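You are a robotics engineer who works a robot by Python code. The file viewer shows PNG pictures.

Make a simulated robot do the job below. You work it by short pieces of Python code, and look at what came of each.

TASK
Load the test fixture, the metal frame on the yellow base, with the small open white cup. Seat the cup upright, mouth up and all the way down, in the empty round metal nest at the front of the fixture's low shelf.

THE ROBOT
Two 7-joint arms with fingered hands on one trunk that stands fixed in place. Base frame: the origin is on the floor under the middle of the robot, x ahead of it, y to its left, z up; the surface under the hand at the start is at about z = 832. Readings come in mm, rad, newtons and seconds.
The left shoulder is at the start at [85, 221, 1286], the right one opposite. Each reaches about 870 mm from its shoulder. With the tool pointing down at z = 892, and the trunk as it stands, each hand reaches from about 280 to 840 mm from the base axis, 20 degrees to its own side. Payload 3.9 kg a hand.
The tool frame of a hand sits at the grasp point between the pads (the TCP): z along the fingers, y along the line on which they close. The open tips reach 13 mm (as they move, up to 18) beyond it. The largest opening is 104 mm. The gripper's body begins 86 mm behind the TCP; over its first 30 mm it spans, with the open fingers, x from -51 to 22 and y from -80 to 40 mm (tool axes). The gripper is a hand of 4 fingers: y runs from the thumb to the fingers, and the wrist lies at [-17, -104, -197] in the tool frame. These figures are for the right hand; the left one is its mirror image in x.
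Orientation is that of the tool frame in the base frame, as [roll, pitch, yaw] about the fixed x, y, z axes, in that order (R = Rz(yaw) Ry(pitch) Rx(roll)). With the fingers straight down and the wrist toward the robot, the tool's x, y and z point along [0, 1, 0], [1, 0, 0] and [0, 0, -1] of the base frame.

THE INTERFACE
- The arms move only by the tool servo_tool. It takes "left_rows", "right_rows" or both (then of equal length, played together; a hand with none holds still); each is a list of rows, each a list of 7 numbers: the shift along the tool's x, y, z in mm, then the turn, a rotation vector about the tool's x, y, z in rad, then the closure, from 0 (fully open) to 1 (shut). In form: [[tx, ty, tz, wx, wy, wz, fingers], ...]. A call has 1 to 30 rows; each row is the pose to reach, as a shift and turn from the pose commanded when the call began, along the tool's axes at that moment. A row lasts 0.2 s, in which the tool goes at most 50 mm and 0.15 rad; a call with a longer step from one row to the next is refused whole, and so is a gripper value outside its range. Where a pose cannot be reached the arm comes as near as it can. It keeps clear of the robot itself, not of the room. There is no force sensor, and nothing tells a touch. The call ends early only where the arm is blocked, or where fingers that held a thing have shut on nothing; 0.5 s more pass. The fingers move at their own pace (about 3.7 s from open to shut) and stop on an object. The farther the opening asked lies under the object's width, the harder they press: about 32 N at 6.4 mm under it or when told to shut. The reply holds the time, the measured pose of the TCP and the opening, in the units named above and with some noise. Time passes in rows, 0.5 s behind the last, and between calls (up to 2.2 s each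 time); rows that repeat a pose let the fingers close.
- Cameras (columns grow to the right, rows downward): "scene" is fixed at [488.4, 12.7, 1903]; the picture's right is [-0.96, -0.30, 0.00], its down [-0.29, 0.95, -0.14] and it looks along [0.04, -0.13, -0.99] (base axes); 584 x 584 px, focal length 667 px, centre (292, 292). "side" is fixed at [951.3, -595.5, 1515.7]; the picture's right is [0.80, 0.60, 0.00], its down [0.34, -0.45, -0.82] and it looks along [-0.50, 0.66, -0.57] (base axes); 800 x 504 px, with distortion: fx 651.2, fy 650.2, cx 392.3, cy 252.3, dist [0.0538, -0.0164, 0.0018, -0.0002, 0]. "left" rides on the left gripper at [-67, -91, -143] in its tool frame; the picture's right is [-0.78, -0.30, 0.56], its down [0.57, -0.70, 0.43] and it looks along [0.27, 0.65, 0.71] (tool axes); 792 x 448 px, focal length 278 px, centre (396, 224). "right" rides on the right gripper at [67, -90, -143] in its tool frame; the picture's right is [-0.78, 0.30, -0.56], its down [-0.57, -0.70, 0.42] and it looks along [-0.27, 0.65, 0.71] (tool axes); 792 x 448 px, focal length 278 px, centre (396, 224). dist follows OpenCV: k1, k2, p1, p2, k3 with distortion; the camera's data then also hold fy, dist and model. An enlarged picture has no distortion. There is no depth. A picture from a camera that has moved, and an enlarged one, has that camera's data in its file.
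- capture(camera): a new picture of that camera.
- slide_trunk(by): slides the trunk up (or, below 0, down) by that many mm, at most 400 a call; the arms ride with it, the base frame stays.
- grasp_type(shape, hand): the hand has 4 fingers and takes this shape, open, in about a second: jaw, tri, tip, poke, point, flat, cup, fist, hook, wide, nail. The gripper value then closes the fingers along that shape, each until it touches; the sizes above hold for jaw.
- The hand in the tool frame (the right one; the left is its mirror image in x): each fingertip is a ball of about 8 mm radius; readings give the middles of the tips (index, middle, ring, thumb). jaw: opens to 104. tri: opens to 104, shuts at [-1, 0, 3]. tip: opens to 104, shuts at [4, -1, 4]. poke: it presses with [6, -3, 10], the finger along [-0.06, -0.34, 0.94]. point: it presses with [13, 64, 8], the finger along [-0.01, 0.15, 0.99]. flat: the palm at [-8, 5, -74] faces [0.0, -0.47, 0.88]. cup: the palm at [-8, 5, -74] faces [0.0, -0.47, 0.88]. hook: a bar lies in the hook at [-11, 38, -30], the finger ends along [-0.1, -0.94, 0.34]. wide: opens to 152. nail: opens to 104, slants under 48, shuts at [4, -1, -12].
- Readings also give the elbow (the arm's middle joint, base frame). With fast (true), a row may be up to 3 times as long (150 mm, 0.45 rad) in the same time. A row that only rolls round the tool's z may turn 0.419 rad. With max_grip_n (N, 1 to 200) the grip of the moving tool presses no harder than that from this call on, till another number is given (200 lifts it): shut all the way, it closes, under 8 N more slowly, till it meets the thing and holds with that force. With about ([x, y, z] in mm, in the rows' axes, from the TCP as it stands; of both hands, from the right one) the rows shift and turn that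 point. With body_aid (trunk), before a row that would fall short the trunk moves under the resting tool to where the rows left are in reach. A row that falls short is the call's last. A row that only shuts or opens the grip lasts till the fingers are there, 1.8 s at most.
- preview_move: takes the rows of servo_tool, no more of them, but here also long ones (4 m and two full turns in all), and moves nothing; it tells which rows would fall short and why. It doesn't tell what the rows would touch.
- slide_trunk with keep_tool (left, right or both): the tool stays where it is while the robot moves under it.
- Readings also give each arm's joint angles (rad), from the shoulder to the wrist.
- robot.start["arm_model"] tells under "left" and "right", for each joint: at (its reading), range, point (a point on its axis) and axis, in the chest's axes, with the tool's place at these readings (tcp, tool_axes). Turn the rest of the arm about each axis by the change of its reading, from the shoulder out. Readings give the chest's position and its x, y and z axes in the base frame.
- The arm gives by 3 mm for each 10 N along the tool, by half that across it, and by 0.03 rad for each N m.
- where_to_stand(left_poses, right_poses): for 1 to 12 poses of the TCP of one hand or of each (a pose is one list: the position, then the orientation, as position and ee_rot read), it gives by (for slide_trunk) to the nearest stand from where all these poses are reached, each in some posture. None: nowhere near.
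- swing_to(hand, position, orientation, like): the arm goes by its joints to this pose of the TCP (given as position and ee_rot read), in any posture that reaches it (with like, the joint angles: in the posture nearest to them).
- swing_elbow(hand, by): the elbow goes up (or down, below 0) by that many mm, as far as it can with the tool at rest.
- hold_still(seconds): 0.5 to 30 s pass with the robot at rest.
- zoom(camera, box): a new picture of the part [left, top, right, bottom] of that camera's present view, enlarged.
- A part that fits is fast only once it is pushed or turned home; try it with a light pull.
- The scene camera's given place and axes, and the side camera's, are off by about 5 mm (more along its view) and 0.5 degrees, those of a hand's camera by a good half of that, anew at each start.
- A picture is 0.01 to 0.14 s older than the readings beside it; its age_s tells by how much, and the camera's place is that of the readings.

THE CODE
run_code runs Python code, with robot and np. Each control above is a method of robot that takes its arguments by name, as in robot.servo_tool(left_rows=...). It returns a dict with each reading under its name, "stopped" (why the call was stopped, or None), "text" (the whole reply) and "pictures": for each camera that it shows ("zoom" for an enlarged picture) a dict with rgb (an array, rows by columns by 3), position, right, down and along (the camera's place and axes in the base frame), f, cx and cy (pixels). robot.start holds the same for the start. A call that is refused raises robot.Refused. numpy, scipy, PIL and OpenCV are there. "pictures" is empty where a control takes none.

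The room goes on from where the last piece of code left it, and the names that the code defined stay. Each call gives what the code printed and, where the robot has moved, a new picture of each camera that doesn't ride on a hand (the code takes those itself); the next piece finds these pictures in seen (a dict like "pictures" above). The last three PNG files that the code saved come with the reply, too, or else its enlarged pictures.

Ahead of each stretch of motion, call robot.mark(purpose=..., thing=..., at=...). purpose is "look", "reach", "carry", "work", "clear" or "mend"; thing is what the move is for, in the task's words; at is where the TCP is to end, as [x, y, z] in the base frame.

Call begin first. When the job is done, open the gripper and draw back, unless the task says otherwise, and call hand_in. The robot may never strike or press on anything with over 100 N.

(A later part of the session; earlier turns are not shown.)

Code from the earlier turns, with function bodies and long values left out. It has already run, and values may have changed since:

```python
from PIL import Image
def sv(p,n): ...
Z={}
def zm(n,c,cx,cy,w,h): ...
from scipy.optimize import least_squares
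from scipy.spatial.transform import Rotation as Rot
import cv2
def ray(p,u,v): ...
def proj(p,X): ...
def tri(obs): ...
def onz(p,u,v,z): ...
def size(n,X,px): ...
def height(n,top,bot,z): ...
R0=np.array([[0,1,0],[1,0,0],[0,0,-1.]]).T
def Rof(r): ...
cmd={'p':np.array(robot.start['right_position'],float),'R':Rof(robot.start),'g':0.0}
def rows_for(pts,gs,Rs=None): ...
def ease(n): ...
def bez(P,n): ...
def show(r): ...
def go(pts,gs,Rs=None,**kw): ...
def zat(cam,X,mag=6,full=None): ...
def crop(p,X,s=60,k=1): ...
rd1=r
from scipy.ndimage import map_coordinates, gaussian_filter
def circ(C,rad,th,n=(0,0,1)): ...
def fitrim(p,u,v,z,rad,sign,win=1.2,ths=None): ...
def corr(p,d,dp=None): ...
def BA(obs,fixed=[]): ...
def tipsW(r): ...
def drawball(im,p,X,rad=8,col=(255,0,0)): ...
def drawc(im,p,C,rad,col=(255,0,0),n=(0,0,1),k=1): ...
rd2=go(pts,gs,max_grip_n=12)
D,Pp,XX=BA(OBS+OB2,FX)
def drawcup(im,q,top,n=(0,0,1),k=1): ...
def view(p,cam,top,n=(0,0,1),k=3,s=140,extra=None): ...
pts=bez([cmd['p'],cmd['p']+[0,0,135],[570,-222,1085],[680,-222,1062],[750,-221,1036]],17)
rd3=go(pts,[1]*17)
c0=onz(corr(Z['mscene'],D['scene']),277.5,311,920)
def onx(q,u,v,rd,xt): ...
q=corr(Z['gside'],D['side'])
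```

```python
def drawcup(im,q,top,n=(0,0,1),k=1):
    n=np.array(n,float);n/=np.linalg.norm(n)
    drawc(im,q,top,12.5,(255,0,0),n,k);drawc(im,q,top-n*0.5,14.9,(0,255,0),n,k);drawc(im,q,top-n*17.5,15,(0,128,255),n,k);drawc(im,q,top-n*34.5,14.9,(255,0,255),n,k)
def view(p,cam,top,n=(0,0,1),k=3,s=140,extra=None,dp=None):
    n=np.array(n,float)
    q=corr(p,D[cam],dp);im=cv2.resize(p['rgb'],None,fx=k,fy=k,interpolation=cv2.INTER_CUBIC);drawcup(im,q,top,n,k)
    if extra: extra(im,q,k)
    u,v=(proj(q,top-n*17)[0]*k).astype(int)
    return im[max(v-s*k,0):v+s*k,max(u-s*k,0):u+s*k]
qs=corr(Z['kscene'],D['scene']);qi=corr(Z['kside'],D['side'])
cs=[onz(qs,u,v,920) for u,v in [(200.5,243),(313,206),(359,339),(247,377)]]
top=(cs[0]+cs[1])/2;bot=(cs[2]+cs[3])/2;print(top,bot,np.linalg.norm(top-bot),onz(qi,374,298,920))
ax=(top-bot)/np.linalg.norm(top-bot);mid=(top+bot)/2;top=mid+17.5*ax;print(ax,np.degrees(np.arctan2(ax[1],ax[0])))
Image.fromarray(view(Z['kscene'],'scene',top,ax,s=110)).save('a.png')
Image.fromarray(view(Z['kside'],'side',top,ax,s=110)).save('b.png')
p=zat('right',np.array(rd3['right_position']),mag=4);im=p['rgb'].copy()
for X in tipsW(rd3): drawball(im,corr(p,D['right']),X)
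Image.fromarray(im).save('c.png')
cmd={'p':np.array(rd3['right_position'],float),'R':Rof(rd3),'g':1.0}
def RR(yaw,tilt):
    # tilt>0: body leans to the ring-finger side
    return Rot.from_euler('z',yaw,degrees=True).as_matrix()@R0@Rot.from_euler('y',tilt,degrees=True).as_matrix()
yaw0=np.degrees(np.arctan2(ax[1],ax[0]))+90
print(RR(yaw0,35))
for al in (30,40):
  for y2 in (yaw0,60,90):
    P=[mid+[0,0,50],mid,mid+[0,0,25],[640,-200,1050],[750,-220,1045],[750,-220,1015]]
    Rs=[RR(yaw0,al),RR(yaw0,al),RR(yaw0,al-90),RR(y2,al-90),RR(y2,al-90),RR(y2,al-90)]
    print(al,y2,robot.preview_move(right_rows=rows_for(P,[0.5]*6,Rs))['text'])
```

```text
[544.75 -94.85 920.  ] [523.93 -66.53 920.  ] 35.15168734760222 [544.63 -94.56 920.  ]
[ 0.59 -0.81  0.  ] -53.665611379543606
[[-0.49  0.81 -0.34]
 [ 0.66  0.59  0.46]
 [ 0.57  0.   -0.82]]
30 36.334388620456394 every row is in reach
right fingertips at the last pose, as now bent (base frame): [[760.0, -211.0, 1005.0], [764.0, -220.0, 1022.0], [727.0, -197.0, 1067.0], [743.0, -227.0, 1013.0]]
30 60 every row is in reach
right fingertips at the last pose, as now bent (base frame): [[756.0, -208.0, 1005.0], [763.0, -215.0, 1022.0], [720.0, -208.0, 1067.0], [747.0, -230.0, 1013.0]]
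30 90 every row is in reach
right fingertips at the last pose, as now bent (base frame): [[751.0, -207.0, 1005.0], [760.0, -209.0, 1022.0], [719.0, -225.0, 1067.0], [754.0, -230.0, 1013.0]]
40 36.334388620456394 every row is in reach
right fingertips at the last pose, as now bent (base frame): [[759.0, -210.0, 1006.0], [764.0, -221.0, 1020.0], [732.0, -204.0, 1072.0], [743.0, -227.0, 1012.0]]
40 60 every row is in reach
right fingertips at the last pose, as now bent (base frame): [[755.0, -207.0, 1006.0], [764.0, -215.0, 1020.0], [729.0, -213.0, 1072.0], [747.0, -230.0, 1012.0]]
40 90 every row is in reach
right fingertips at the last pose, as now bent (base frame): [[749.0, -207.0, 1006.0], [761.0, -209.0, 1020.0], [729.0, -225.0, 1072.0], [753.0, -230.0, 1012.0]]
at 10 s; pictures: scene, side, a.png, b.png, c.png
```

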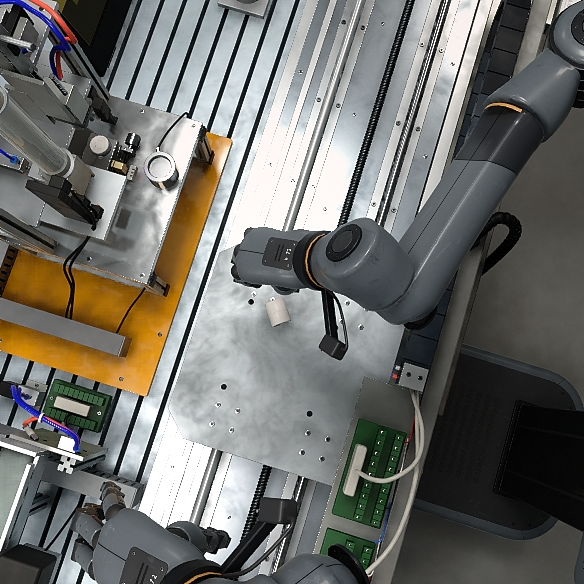

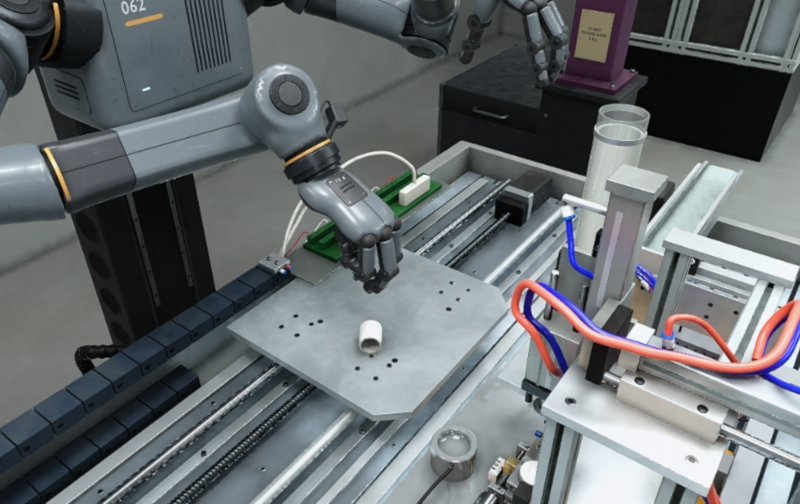

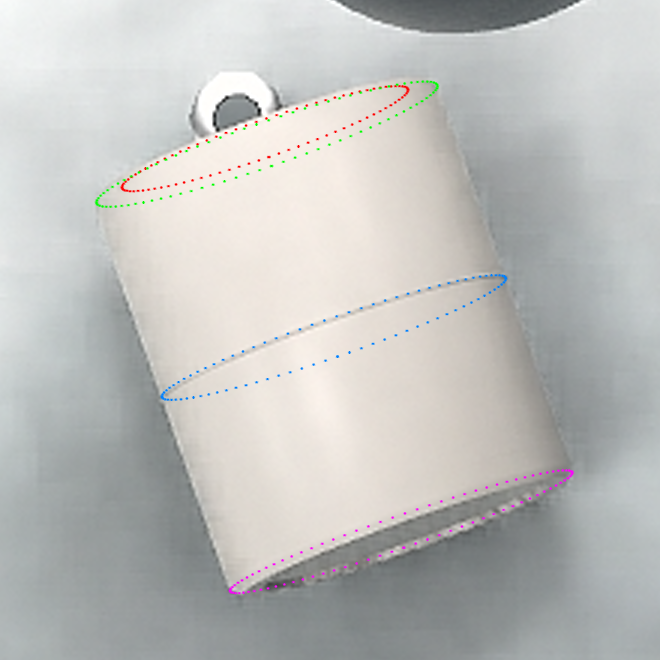

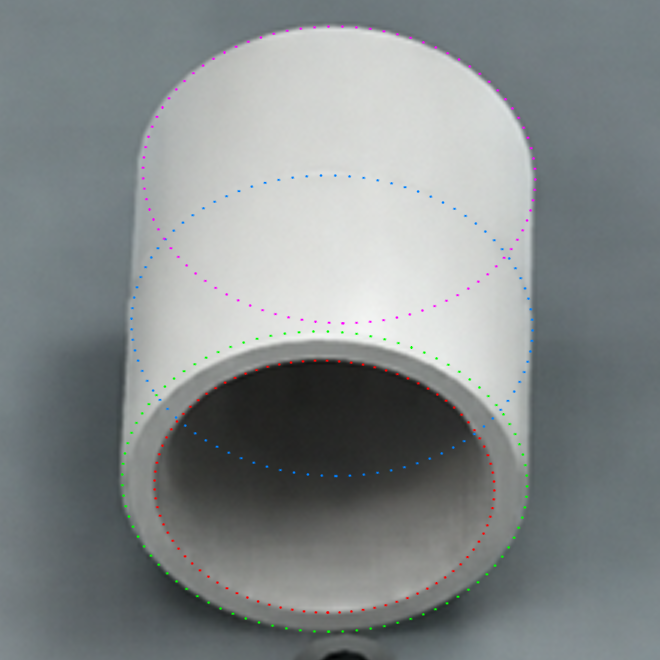

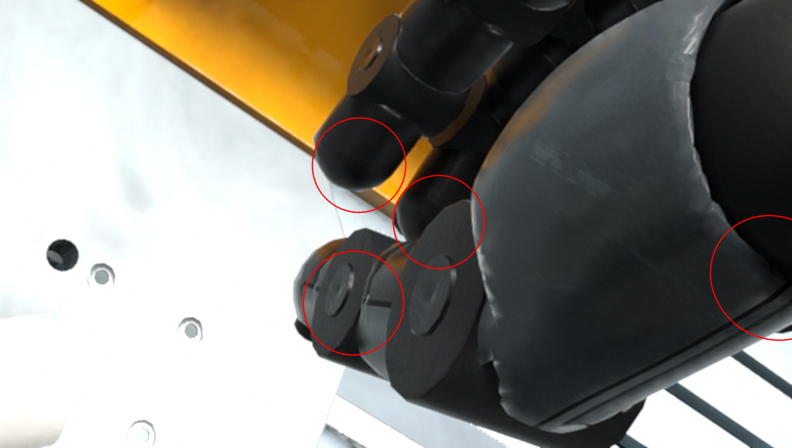

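```python
def cen(p):
    im=p['rgb'].astype(float);m=gaussian_filter(im[...,0]-im[...,2],2)>6;m[:190]=0;m[:,400:]=0
    ys,xs=np.nonzero(m);return xs.mean(),ys.mean(),len(xs)
for i in range(4):
    p=zat('scene',c0);print(p['age_s'],cen(p),robot.capture(camera='right')['pictures']['right']['position'])
robot.mark(purpose='mend',thing='small open white cup',at=[552,-108,1047])
rd4=robot.hold_still(seconds=0.5);show(rd4)
p=zat('scene',c0);print(p['age_s'],cen(p));sv(p,'a.png')
```

```text
0.119 (np.float64(277.767037968619), np.float64(286.95047311055214), 16698) [ 462.8  -40.6 1189. ]
0.119 (np.float64(277.7922109047334), np.float64(286.94403834631515), 16690) [ 462.8  -40.6 1189. ]
0.119 (np.float64(277.81381831255993), np.float64(286.9095158197507), 16688) [ 462.8  -40.6 1189. ]
0.119 (np.float64(277.8239520958084), np.float64(286.9002994011976), 16700) [ 462.8  -40.6 1189. ]
stopped None
time 10.1
right_position [552.1, -107.1, 1046.7]
right_ee_rot [3.141, 0.002, 1.572]
right_finger_gap 0.0
right_fingertips [[6.6, 5.8, 4.4], [-11.3, 3.8, 2.7], [-29.9, -6.9, -54.9], [0.2, -6.1, 2.1]]
right_joint angles [0.888, 1.028, -1.031, 2.192, 0.649, -1.417, 1.321]
right_elbow [276.5, -424.0, 1206.9]
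chest position [0.3, -0.5, 1278.6]
left_position [565.1, 174.8, 1227.3]
0.094 (np.float64(279.15689799832194), np.float64(286.4357545247513), 16686)
at 10 s; pictures: scene, side, a.png
```

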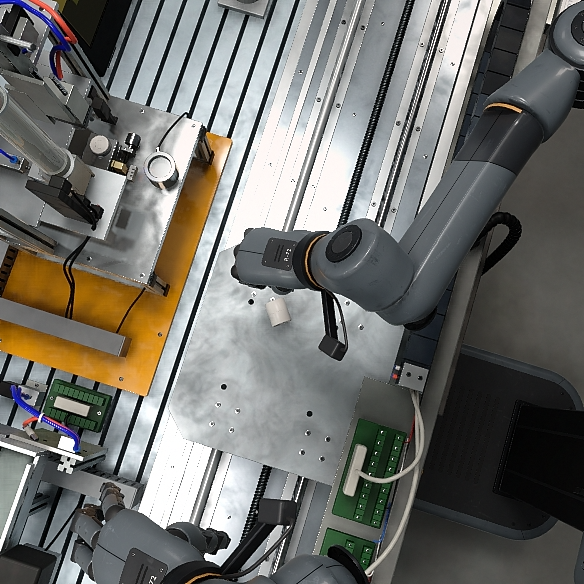

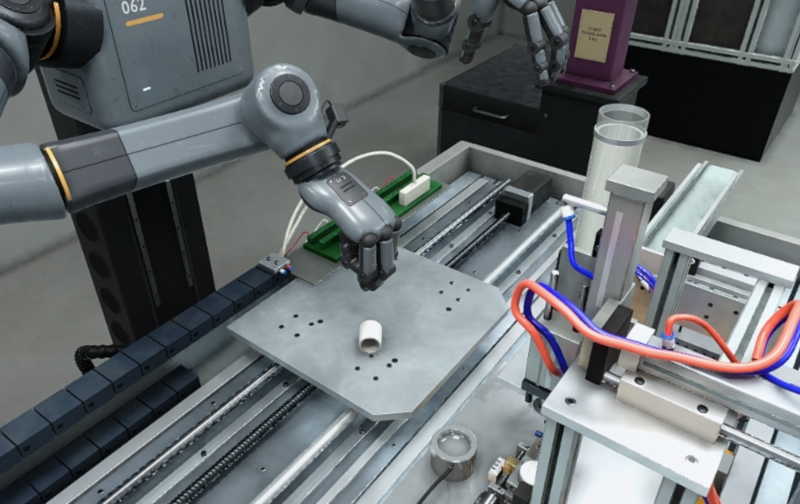

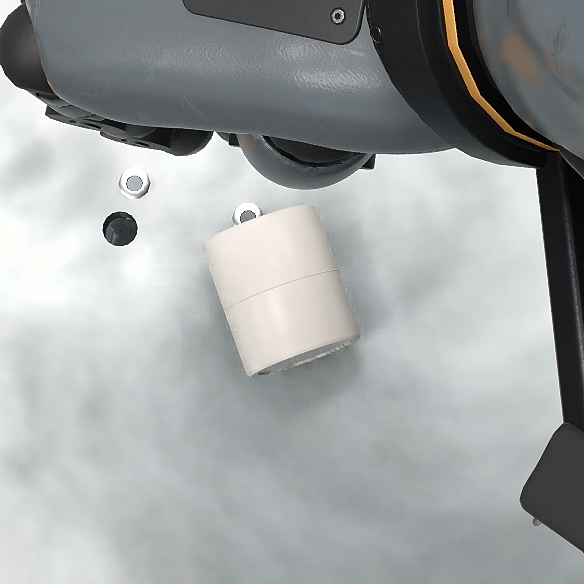

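```python
print(proj(corr(Z['kleft'],D['left']),XX['h1']),(214,513-448), proj(corr(Z['kright'],D['right']),XX['h1']),(482,95))
top=top+np.array([-0.3,-0.2,0]);top[2]=920
AL=35;Rg=RR(yaw0,AL)
pin=np.array([-0.7,-0.3,3.5])   # pinch centre in the tool frame
d0=12.5
Pg=top-ax*d0-Rg@pin;print(Pg)
from scipy.spatial.transform import Slerp
def slerp(Ra,Rb,ss): return list(Slerp([0,1],Rot.from_matrix([Ra,Rb]))(np.clip(ss,0,1)).as_matrix())
cmd={'p':np.array(rd3['right_position'],float),'R':Rof(rd3),'g':1.0}
n=14
pts=bez([cmd['p'],Pg+[8,-12,95],Pg+[0,0,60],Pg+[0,0,15]],n)
Rs=slerp(cmd['R'],Rg,np.r_[ease(11),1,1,1]);gs=[0.47]*n
print(np.array(pts))
print(robot.preview_move(right_rows=rows_for(pts,gs,Rs))['text'])
for y2 in (90,100,110):
    P=[Pg+[0,0,50],Pg,Pg+[0,0,25],[640,-200,1050],[750,-220,1045],[750,-220,1015]]
    Rq=[Rg,Rg,RR(y2-20,AL-90),RR(y2,AL-90),RR(y2,AL-90),RR(y2,AL-90)]
    print(y2,robot.preview_move(right_rows=rows_for(P,[0.5]*6,Rq)))
```

```text
[[209.04  65.86]] (214, 65) [[477.13  94.52]] (482, 95)
[538.09 -85.9  923.27]
[[ 551.87 -107.08 1045.18]
 [ 550.96 -105.64 1040.93]
 [ 549.56 -103.44 1034.39]
 [ 547.81 -100.71 1026.  ]
 [ 545.87  -97.72 1016.15]
 [ 543.92  -94.73 1005.26]
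 [ 542.12  -92.    993.77]
 [ 540.63  -89.72  982.14]
 [ 539.5   -88.01  970.87]
 [ 538.74  -86.88  960.49]
 [ 538.32  -86.24  951.52]
 [ 538.14  -85.97  944.49]
 [ 538.1   -85.9   939.91]
 [ 538.09  -85.9   938.27]]
every row is in reach
right fingertips at the last pose, as now bent (base frame): [[539.0, -74.0, 939.0], [547.0, -88.0, 929.0], [567.0, -133.0, 966.0], [534.0, -87.0, 936.0]]
90 {'stopped': None, 'text': 'every row is in reach\nright fingertips at the last pose, as now bent (base frame): [[750.0, -212.0, 1006.0], [760.0, -214.0, 1022.0], [723.0, -225.0, 1070.0], [753.0, -224.0, 1013.0]]', 'every row is in reach': '', 'right fingertips at the last pose, as now bent (base frame)': [[750.0, -212.0, 1006.0], [760.0, -214.0, 1022.0], [723.0, -225.0, 1070.0], [753.0, -224.0, 1013.0]], 'pictures': {}}
100 {'stopped': None, 'text': 'every row is in reach\nright fingertips at the last pose, as now bent (base frame): [[749.0, -212.0, 1006.0], [759.0, -213.0, 1022.0], [725.0, -230.0, 1070.0], [754.0, -224.0, 1013.0]]', 'every row is in reach': '', 'right fingertips at the last pose, as now bent (base frame)': [[749.0, -212.0, 1006.0], [759.0, -213.0, 1022.0], [725.0, -230.0, 1070.0], [754.0, -224.0, 1013.0]], 'pictures': {}}
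110 {'stopped': None, 'text': 'every row is in reach\nright fingertips at the last pose, as now bent (base frame): [[748.0, -213.0, 1006.0], [758.0, -211.0, 1022.0], [727.0, -234.0, 1070.0], [755.0, -223.0, 1013.0]]', 'every row is in reach': '', 'right fingertips at the last pose, as now bent (base frame)': [[748.0, -213.0, 1006.0], [758.0, -211.0, 1022.0], [727.0, -234.0, 1070.0], [755.0, -223.0, 1013.0]], 'pictures': {}}
at 10 s; pictures: scene, side
```

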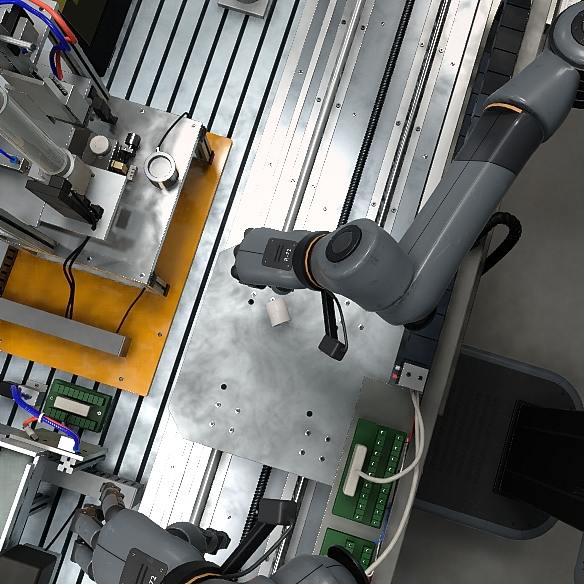

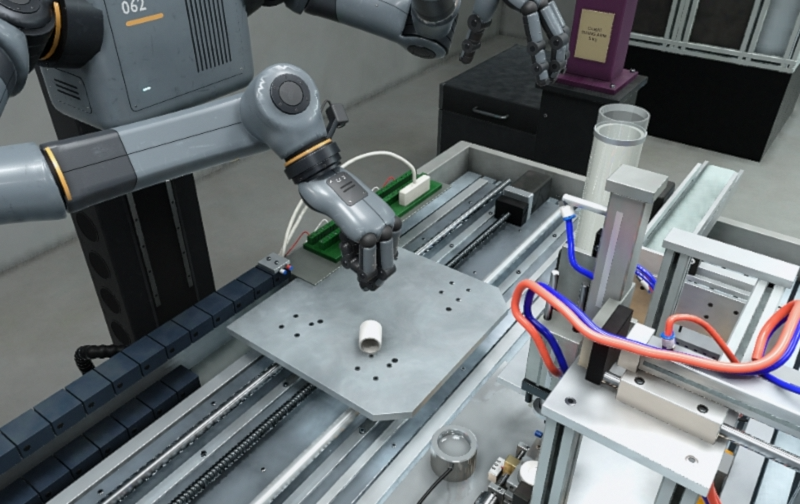

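```python
robot.mark(purpose='mend',thing='small open white cup',at=[float(round(v,1)) for v in Pg])
rd5=go(pts,gs,Rs)
mid=top-17.5*ax
for cam,mag in [('right',3),('left',4),('side',5)]:
    p=zat(cam,Pg,mag=mag);Z['n'+cam]=p;im=p['rgb'].copy();q=corr(p,D[cam])
    for X in tipsW(rd5): drawball(im,q,X)
    drawcup(im,q,top,ax)
    Image.fromarray(im).save('t_'+cam+'.png')
p=Z['nright'];print('tcp by camera',p['position']-Rof(rd5)@np.array([66.8,-90.6,-142.3]))
```

```text
stopped None
time 13.2
right_position [539.6, -83.7, 939.1]
right_ee_rot [3.137, -0.61, 2.206]
right_finger_gap 53.6
right_fingertips [[10.1, 35.0, 4.3], [-11.2, 34.9, 4.3], [-29.5, -7.0, -54.7], [0.3, -35.4, 2.8]]
right_joint angles [0.665, 1.011, -0.897, 1.792, 1.681, -0.738, 0.127]
right_elbow [239.3, -431.9, 1166.9]
chest position [1.1, -0.2, 1277.7]
left_position [565.1, 175.1, 1227.2]
tcp by camera [540.31 -84.2  938.44]
at 13 s; pictures: scene, side, t_right.png, t_left.png, t_side.png
```

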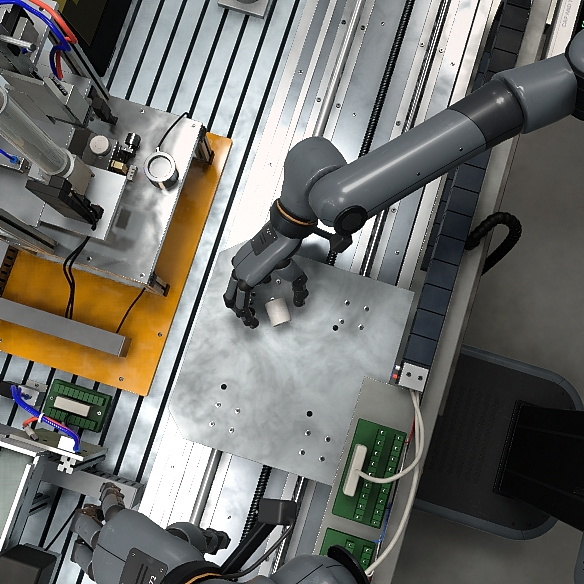

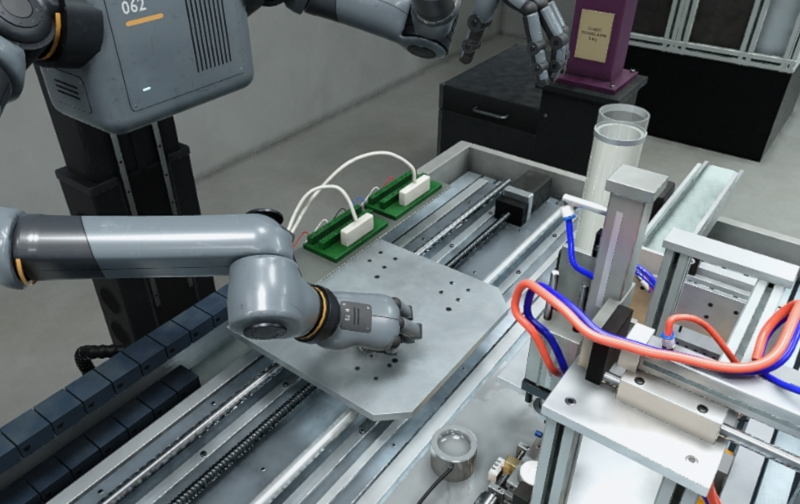

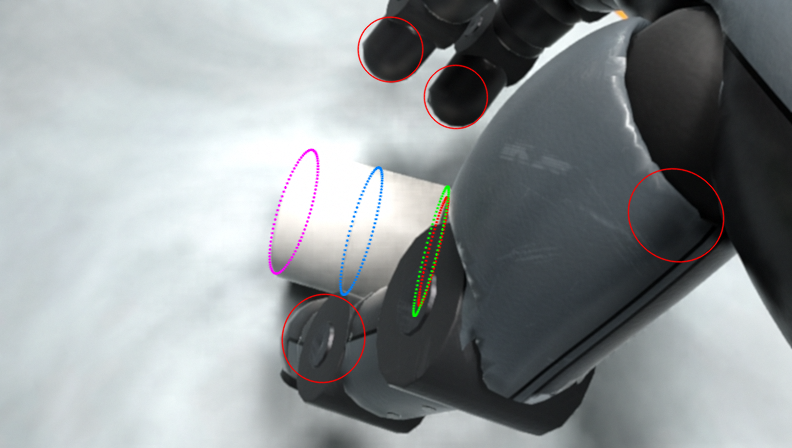

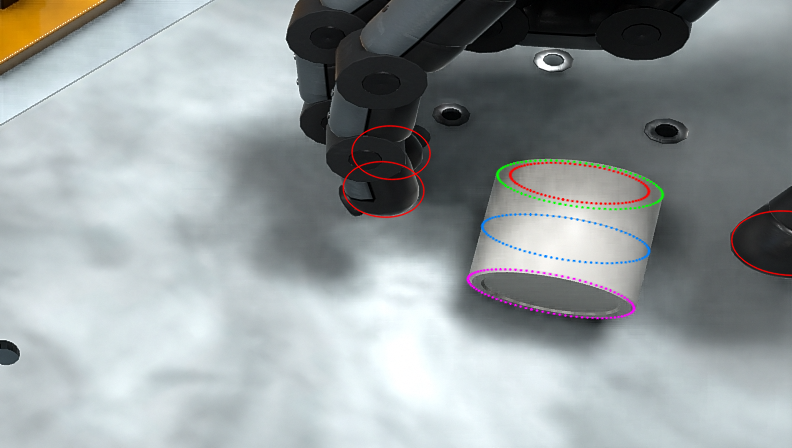

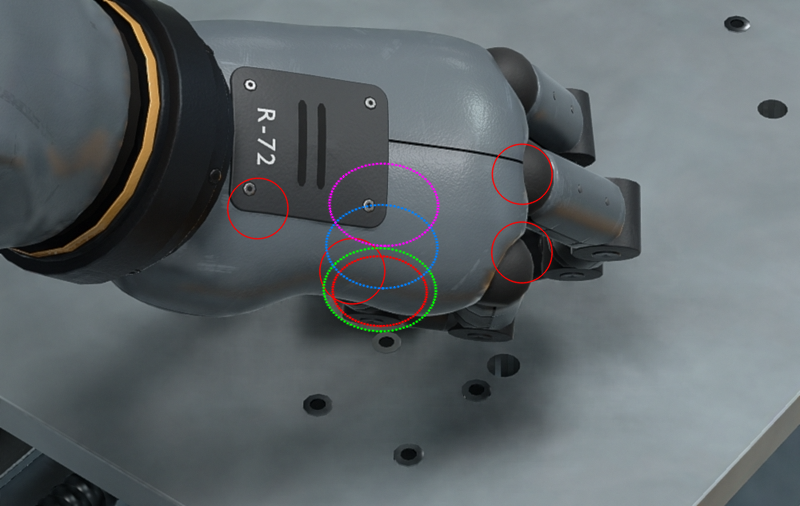

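```python
d=np.array([538.1,-85.9,923.1])-np.array([539.7,-83.9,938.8])
p0=cmd['p'].copy()
pts=[p0+d*s for s in ease(4)]+[p0+d]
rd6=go(pts,[0.51,0.55,0.59,0.63,1.0],max_grip_n=6)
for cam,mag in [('right',3),('left',4),('scene',6)]:
    p=zat(cam,Pg,mag=mag);Z['o'+cam]=p;im=p['rgb'].copy();q=corr(p,D[cam])
    drawcup(im,q,top,ax)
    Image.fromarray(im).save('t_'+cam+'.png')
print(tipsW(rd6))
```

```text
stopped None
time 15.5
right_position [539.5, -84.5, 924.3]
right_ee_rot [3.134, -0.612, 2.209]
right_finger_gap 28.2
right_fingertips [[9.4, 22.5, 3.9], [-10.9, 22.4, 2.6], [-30.2, -6.8, -63.1], [0.2, -20.0, 2.8]]
right_joint angles [0.646, 0.993, -0.901, 1.77, 1.677, -0.724, 0.096]
right_elbow [241.1, -433.5, 1160.6]
chest position [0.8, 0.0, 1277.7]
left_position [564.9, 175.2, 1227.3]
[[ 551.73  -63.18  926.65]
 [ 561.99  -77.19  916.05]
 [ 569.96 -137.78  958.55]
 [ 522.35  -94.91  922.  ]]
at 15 s; pictures: scene, side, t_right.png, t_left.png, t_scene.png
```

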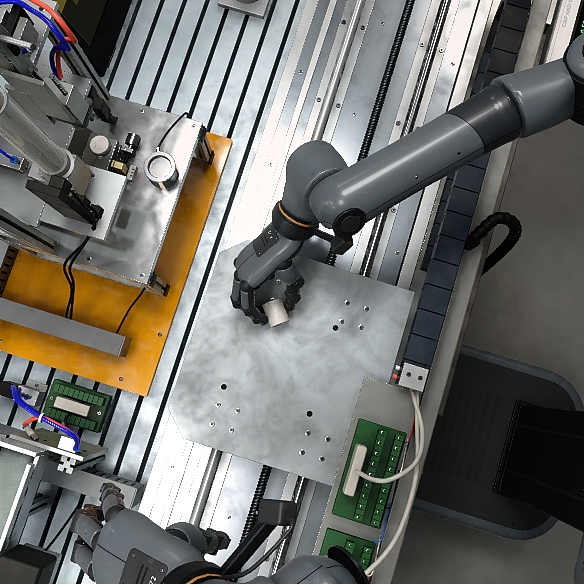

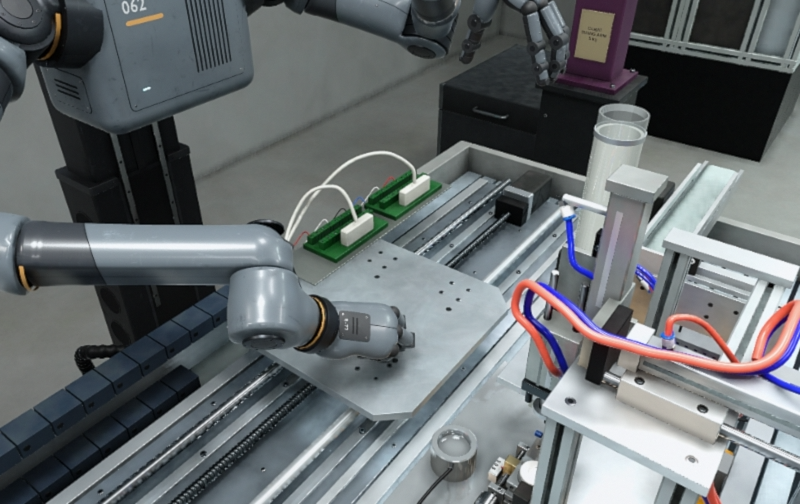

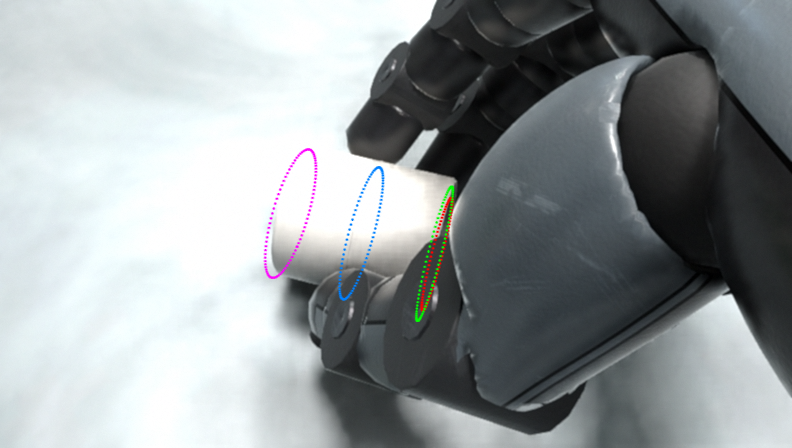

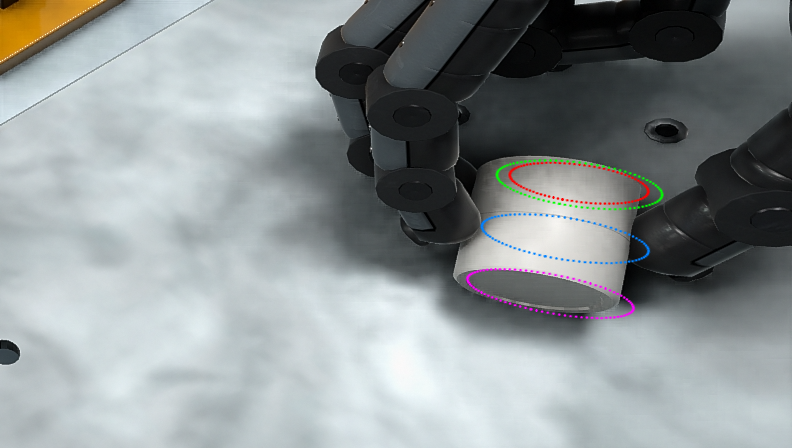

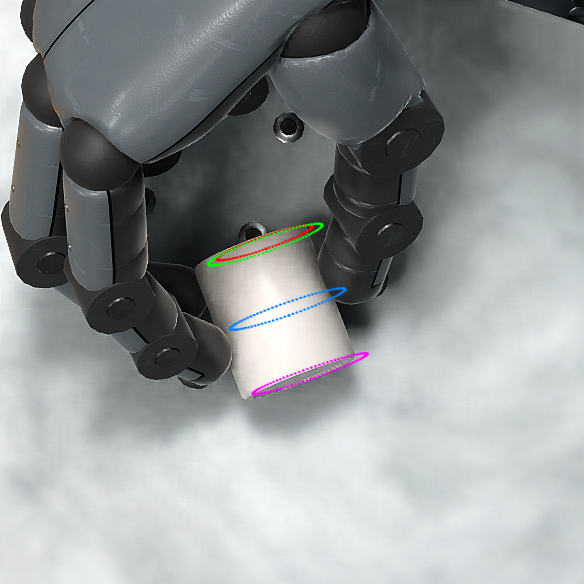

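```python
BOX=[264,204,528,354]
def hz(): return robot.zoom(camera='right',box=BOX)['pictures']['zoom']
H={};H['grip']=hz()
robot.mark(purpose='mend',thing='small open white cup',at=[539,-85,936])
p0=cmd['p'].copy()
rd7=go([p0+np.array([0,0,12])*s for s in ease(5)],[1]*5)
H['lift']=hz()
Image.fromarray(np.vstack([H['grip']['rgb'],H['lift']['rgb']])).save('t_right.png')
for cam,mag in [('left',4),('scene',6)]:
    p=zat(cam,Pg,mag=mag);Z['p'+cam]=p;sv(p,'t_'+cam+'.png')
```

```text
stopped None
time 16.7
right_position [538.9, -85.7, 933.8]
right_ee_rot [3.139, -0.611, 2.207]
right_finger_gap 27.1
right_fingertips [[9.4, 22.5, 3.9], [-10.7, 22.1, 4.5], [-30.2, -4.8, -61.9], [0.2, -20.0, 2.8]]
right_joint angles [0.653, 1.011, -0.892, 1.792, 1.677, -0.737, 0.119]
right_elbow [240.6, -436.9, 1166.7]
chest position [1.2, -0.3, 1277.7]
left_position [565.3, 175.0, 1227.3]
at 17 s; pictures: scene, side, t_right.png, t_left.png, t_scene.png
```

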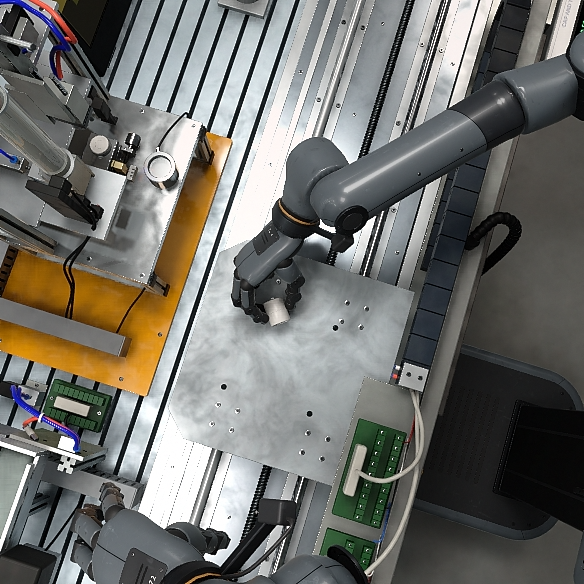

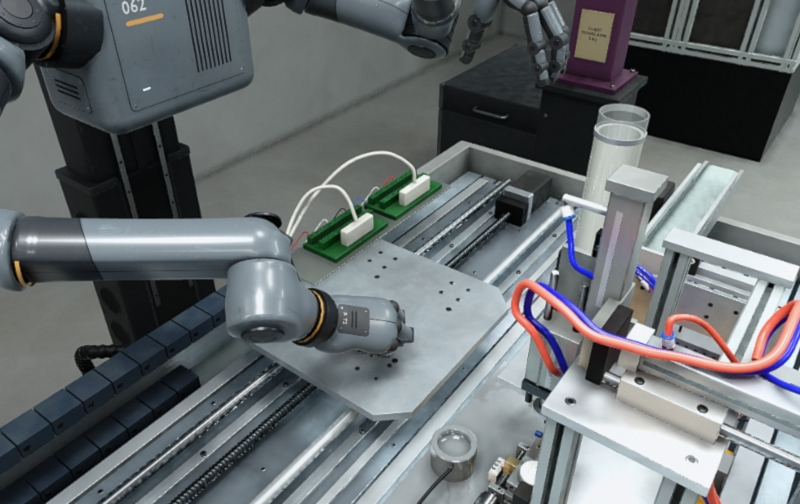

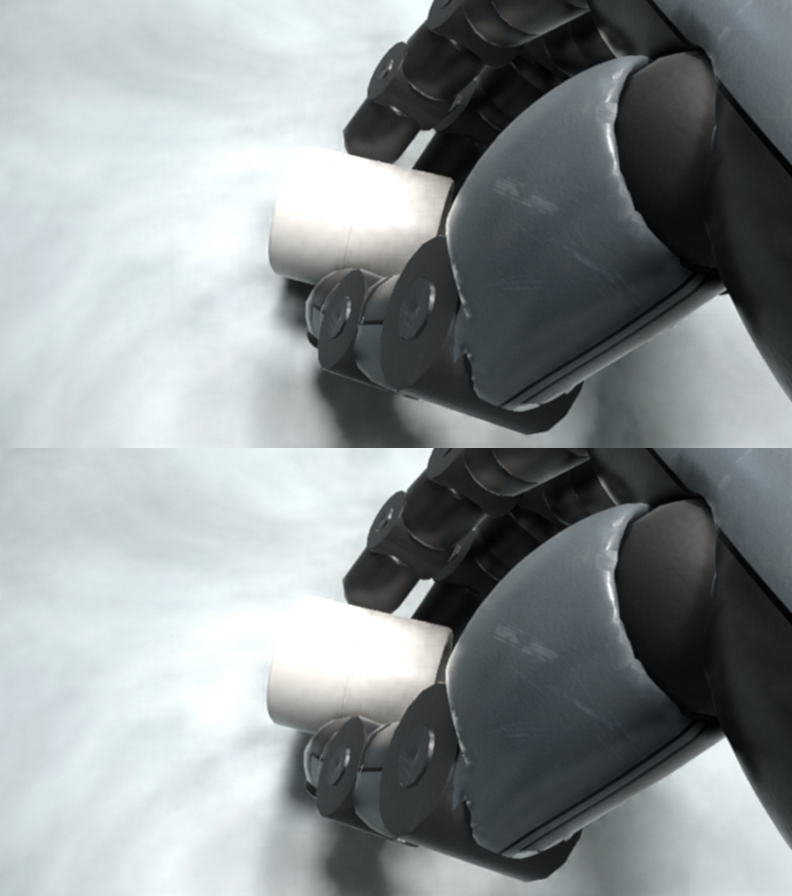

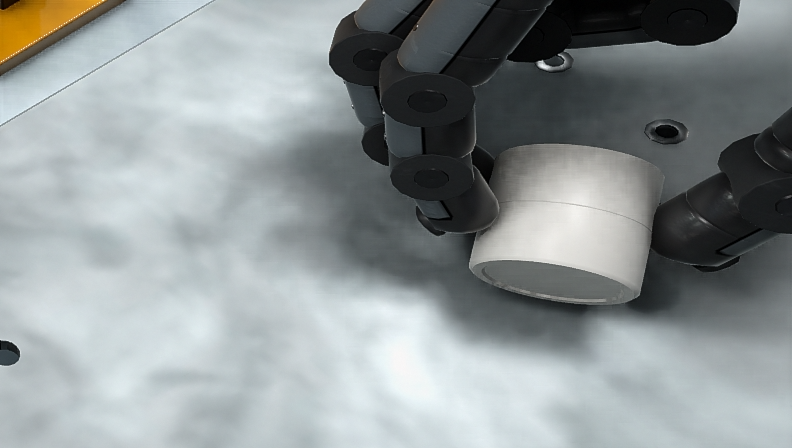

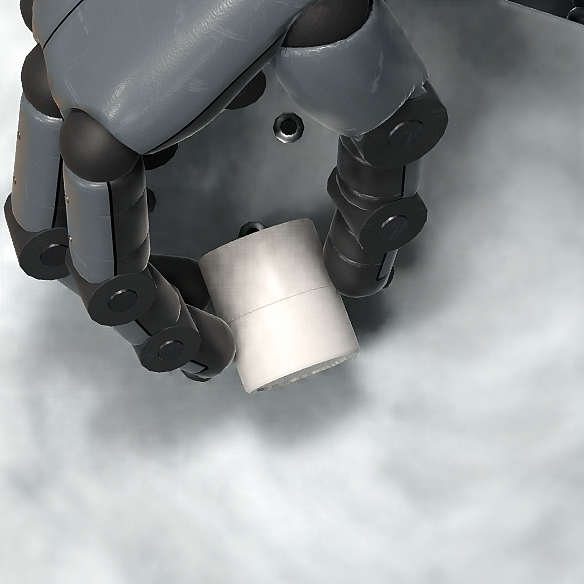

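```python
def model_pts(q,top,n):
    """visible edge samples of the cup: 3D points, image normals"""
    n=n/np.linalg.norm(n);c=q['position']-top;h=c@n;cp=c-h*n;dist=np.linalg.norm(cp);e1=cp/dist;e2=np.cross(n,e1)
    ph=np.arccos(15/dist);P=[];T=[]
    def arc(dep,rad,a0,a1,m):
        for a in np.linspace(a0,a1,m):
            P.append(top-dep*n+rad*(np.cos(a)*e1+np.sin(a)*e2));T.append(-np.sin(a)*e1+np.cos(a)*e2)
    for s in (1,-1):
        for dep in np.linspace(2,33,24): P.append(top-dep*n+15*(np.cos(ph)*e1+s*np.sin(ph)*e2));T.append(n)
    arc(17.5,15.05,-ph*.9,ph*.9,30)
    arc(0.4,14.75,ph*1.1,2*np.pi-ph*1.1,24) if q['seeTop'] else arc(0.4,14.75,-ph*.9,ph*.9,24)
    if q['seeTop']: arc(0.05,12.5,0,6.2,40)
    arc(34.6,14.75,ph*1.1,2*np.pi-ph*1.1,24) if q['seeBot'] else arc(34.6,14.75,-ph*.9,ph*.9,24)
    P=np.array(P);U=proj(q,P);t=proj(q,P+0.01*np.array(T))-U;t/=np.linalg.norm(t,axis=1)[:,None]
    return U,np.c_[-t[:,1],t[:,0]]
def fitcup(qs,top,n,wins=(1.5,1.0,0.6,0.4,0.3),free=()):
    top=np.array(top,float);n=np.array(n,float)/np.linalg.norm(n)
    G=[gaussian_filter(np.sqrt(q['rgb'].astype(float).mean(2)),0.8) for q in qs];sh=np.zeros((len(qs),2))
    for w in wins:
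        E=[]
        for i,(q,g) in enumerate(zip(qs,G)):
            h=(q['position']-top)@n;q['seeTop']=h>0;q['seeBot']=h<-35
            U,N=model_pts(q,top,n);U=U+sh[i];sc_=q['f']/((top-q['position'])@q['along']);ss=np.linspace(-w*sc_,w*sc_,41)
            V=np.array([map_coordinates(g,(U+s*N)[:,::-1].T,order=1,mode='nearest') for s in ss]);Dg=np.abs(np.gradient(V,ss,axis=0));j=Dg.argmax(0)
            ok=(j>1)&(j<39)&(Dg.max(0)>0.04)
            E.append((U+ss[j][:,None]*N,N,ok,sc_))
        a=np.cross(n,[0.3,0.5,0.2]);a/=np.linalg.norm(a);b=np.cross(n,a)
        def un(x):
            nn=n+x[3]/20*a+x[4]/20*b;nn/=np.linalg.norm(nn);return top-17.5*n+x[:3]+17.5*nn,nn
        def f(x):
            t,nn=un(x);res=[]
            for i,(q,(Q,N,ok,sc_)) in enumerate(zip(qs,E)):
                s_=x[5+2*i:7+2*i];res.append((((model_pts(q,t,nn)[0]+s_-Q)*N).sum(1)/sc_)[ok]);res.append(s_/sc_*(0.05 if i in free else 1e3))
            return np.concatenate(res+[x[:5]*0.01])
        s=least_squares(f,np.r_[np.zeros(5),sh.ravel()],loss='cauchy',f_scale=w/4);top,n=un(s.x);sh=s.x[5:].reshape(-1,2)
    print('fit',top,n,'med',np.median(np.abs(s.fun)).round(3),'shift',sh.ravel());return top,n
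q3=[corr(Z['pscene'],D['scene']),corr(Z['pleft'],D['left']),corr(H['lift'],D['right'])]
t7,n7=fitcup(q3,top+[0.8,0.3,9.5],ax+[0,0,-0.06],wins=(2.5,1.5,1,.6,.4,.3),free=(1,2))
nt=Rof(rd7).T@n7;tt=Rof(rd7).T@(t7-rd7['right_position']);print('in tool',tt,nt,np.degrees(np.arctan2(-nt[0],-nt[2])),np.degrees(np.arcsin(nt[1])))
Image.fromarray(np.hstack([view(p,c,t7,n7,k=2,s=120) for p,c in [(Z['pscene'],'scene'),(Z['pleft'],'left'),(H['lift'],'right')]])).save('a.png')
def upright(R,nt):
    v=R@nt;w=np.cross(v,[0,0,1]);return Rot.from_rotvec(w/np.linalg.norm(w)*np.arccos(v[2])).as_matrix()@R
Ru=upright(RR(98,-58),nt)
n=22;ss=ease(n)
pts=[cmd['p']+(np.array([560,-98,953])-cmd['p'])*s for s in ss];Rs=slerp(cmd['R'],Ru,ss)
print(Rot.from_matrix(cmd['R'].T@Ru).magnitude())
HP=np.array([[78,-100,-155],[-17,-104,-197],[-42,22,-27],[-15,20,12],[14,20,12],[21,32,0],[22,42,-25],[25,-52,-100]])
print(np.array([(p+HP@R.T)[:,2] for p,R in zip(pts,Rs)]).min(0))
print(robot.preview_move(right_rows=rows_for(pts+[[640,-200,1050],[750,-220,1045],[750,-220,1012]],[1]*(n+3),Rs+[Ru]*3))['text'])
```

```text
fit [546.17 -93.44 931.67] [ 0.61 -0.79  0.02] med 0.086 shift [ 0.   -0.   -1.69  0.67  6.64 10.37]
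in tool [-9.86  1.26 -4.31] [-0.81  0.02 -0.59] 53.829133152316174 1.3396187972037856
1.8101028960051004
[ 979.17 1080.52  933.23  916.39  932.83  936.8   950.98  990.61]
every row is in reach
right fingertips at the last pose, as now bent (base frame): [[746.0, -196.0, 1002.0], [758.0, -195.0, 1018.0], [720.0, -229.0, 1072.0], [756.0, -237.0, 1009.0]]
at 17 s; pictures: scene, side, a.png
```

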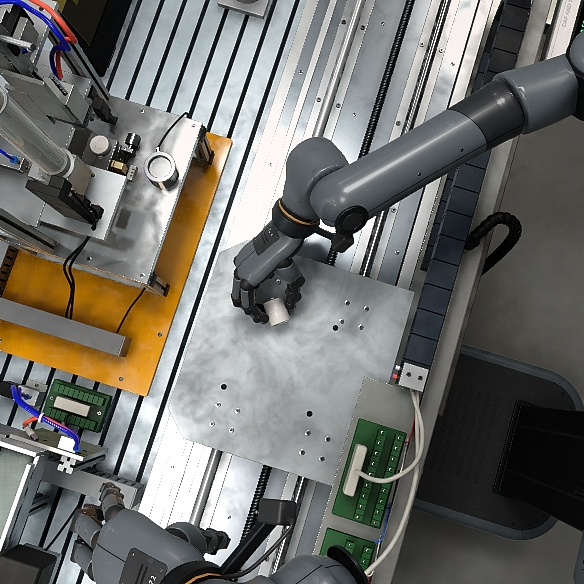

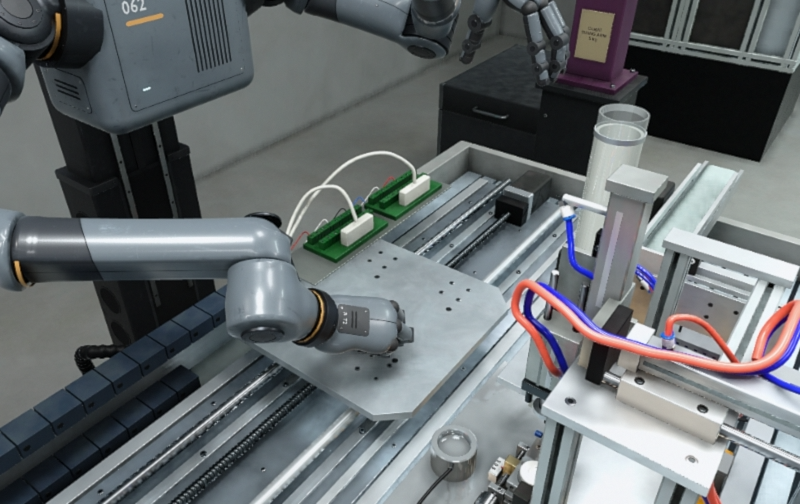

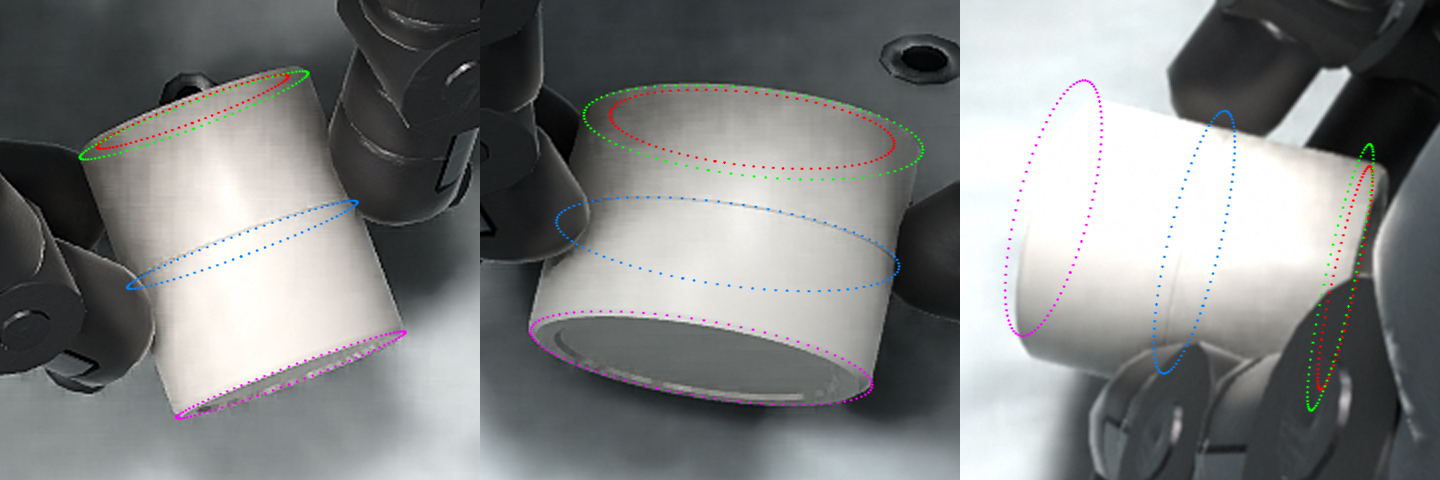

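```python
Ru=RR(98,-55);Rs=slerp(cmd['R'],Ru,ss)
robot.mark(purpose='mend',thing='small open white cup',at=[560,-98,953])
rd8=go(pts,[1]*n,Rs)
H['up']=hz()
Image.fromarray(np.vstack([H['lift']['rgb'],H['up']['rgb']])).save('t_right.png')
for cam,mag in [('left',4),('side',6),('scene',6)]:
    p=zat(cam,[560,-98,947],mag=mag);Z['u'+cam]=p
    if cam!='scene': sv(p,'t_'+cam+'.png')
```

```text
stopped None
time 21.7
right_position [560.6, -95.3, 953.3]
right_ee_rot [3.134, 0.96, -3.007]
right_finger_gap 27.1
right_fingertips [[9.4, 22.5, 3.9], [-10.7, 22.1, 4.5], [-30.2, -4.8, -61.9], [0.2, -20.0, 2.8]]
right_joint angles [0.433, 1.114, -1.018, 2.068, 0.449, -0.246, -0.632]
right_elbow [183.7, -464.1, 1154.2]
chest position [1.3, -0.3, 1277.7]
left_position [565.3, 175.0, 1227.2]
at 22 s; pictures: scene, side, t_right.png, t_left.png, t_side.png
```

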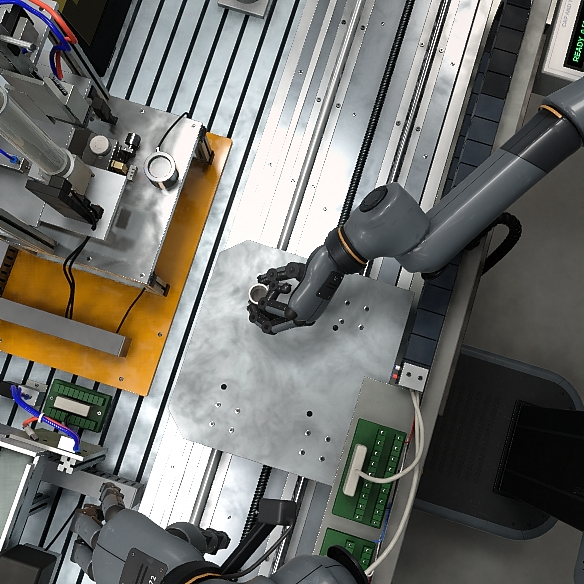

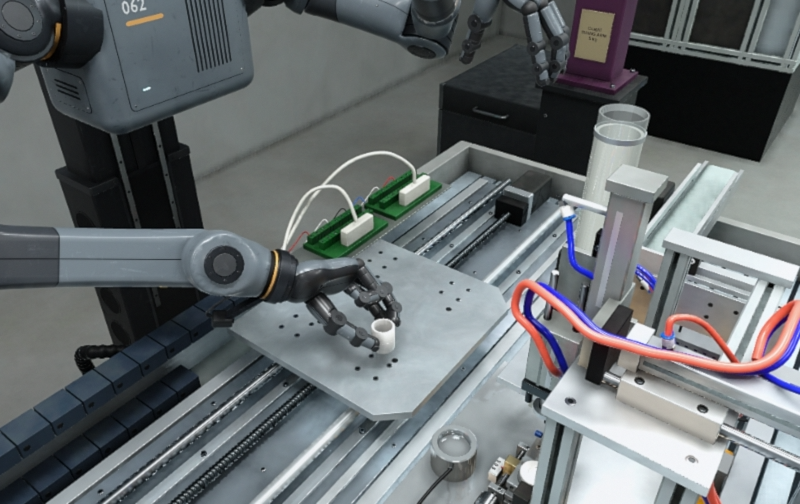

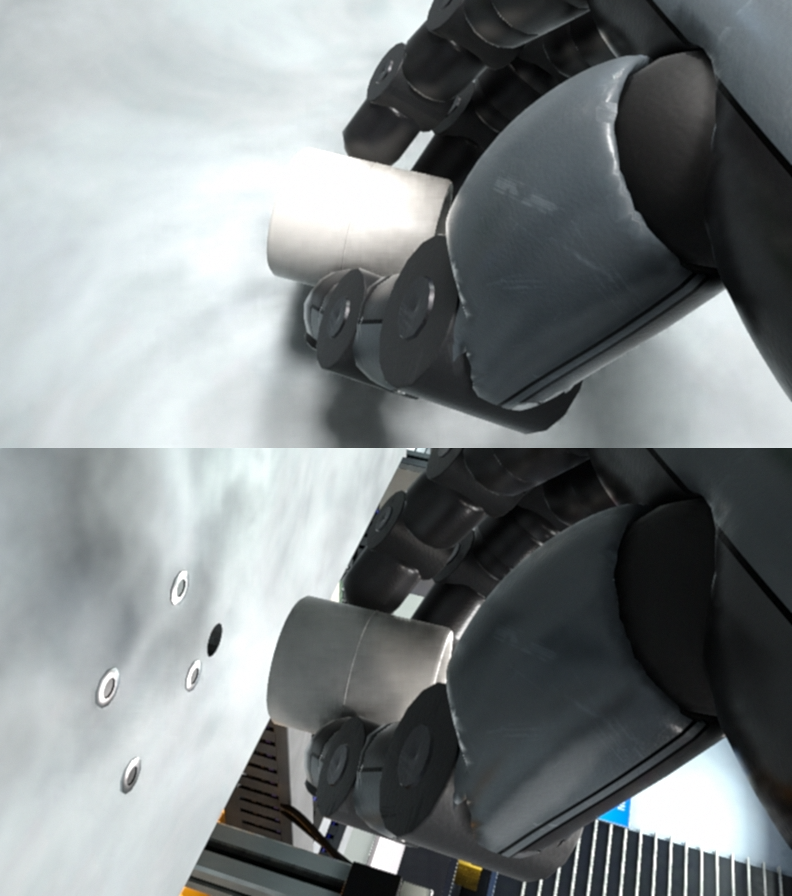

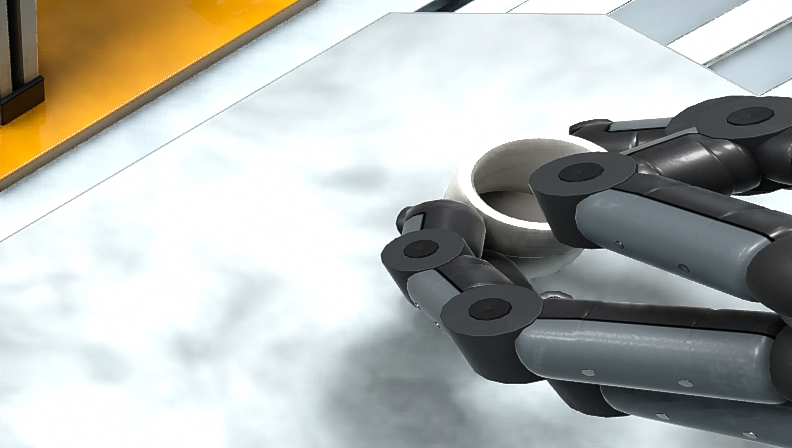

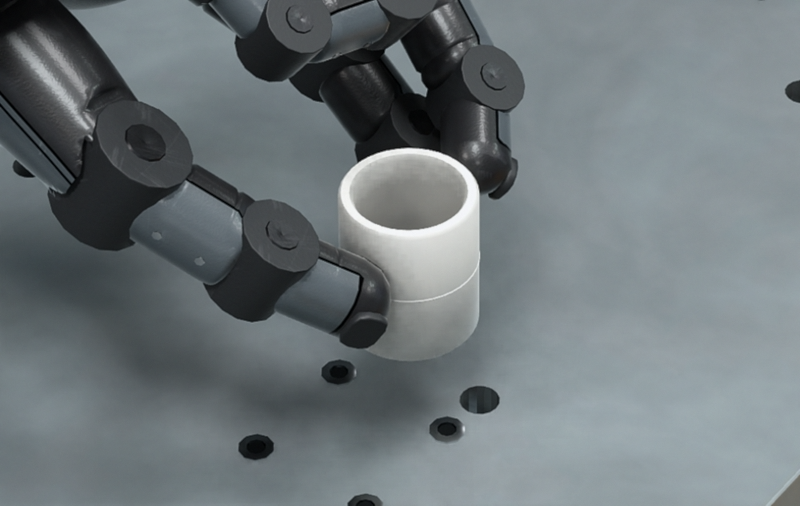

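```python
qS=corr(Z['uside'],D['side']);qC=corr(Z['uscene'],D['scene']);qR=corr(H['up'],D['right']);qL=corr(Z['uleft'],D['left'])
t0=np.array(rd8['right_position'])+Rof(rd8)@tt;print(t0,proj(qC,t0))
u1=fitrim(qS,409,192,t0[2],12.5,1);u2=fitrim(qC,*proj(qC,u1[3])[0],t0[2],12.5,1,win=2.2);print(u1,u2)
t1,e=tri([(qS,*u1[0]),(qC,*u2[0])]);print(t1,e)
t8,n8=fitcup([qS,qC,qR,qL],t1,[0,0,1],wins=(1.5,1.5,1,1,.6,.4,.3,.3),free=(2,3));print(np.degrees(n8[:2]))
t8b,n8b=fitcup([qS,qC],t1,[0,0,1],wins=(1,1,.6,.4,.3,.3));print(np.degrees(n8b[:2]))
Image.fromarray(np.hstack([view(p,c,t8,n8,k=2,s=125) for p,c in [(Z['uscene'],'scene'),(Z['uside'],'side'),(H['up'],'right')]])).save('a.png')
print(t8-rd8['right_position'],t8-cmd['p']);print(tipsW(rd8)-t8)
```

```text
[562.54 -93.8  963.85] [[259.42 285.44]]
(array([408.23, 190.92]), np.float64(12.391565874923254), np.float64(0.0877602154837378), array([564.9 , -92.72, 963.85])) (array([246.12, 282.15]), np.float64(12.577222037049228), np.float64(0.03900183537603752), array([565.75, -93.62, 963.85]))
[565.62 -93.55 964.81] [array([-0.1, -0. ,  0. ]), array([ 0.1,  0. , -0. ])]
fit [565.61 -93.6  964.86] [-0.01  0.01  1.  ] med 0.099 shift [-0.    0.   -0.    0.    5.65 -1.81  1.26 -0.9 ]
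[-0.8   0.75]
fit [565.62 -93.6  964.84] [-0.01  0.01  1.  ] med 0.098 shift [-0.  0. -0.  0.]
[-0.78  0.66]
[ 5.01  1.7  11.56] [ 5.61  4.4  11.86]
[[-10.35  20.31 -21.4 ]
 [  1.62  21.53  -5.28]
 [-37.36 -11.4   48.66]
 [ -0.04 -21.19 -13.42]]
at 22 s; pictures: a.png
```

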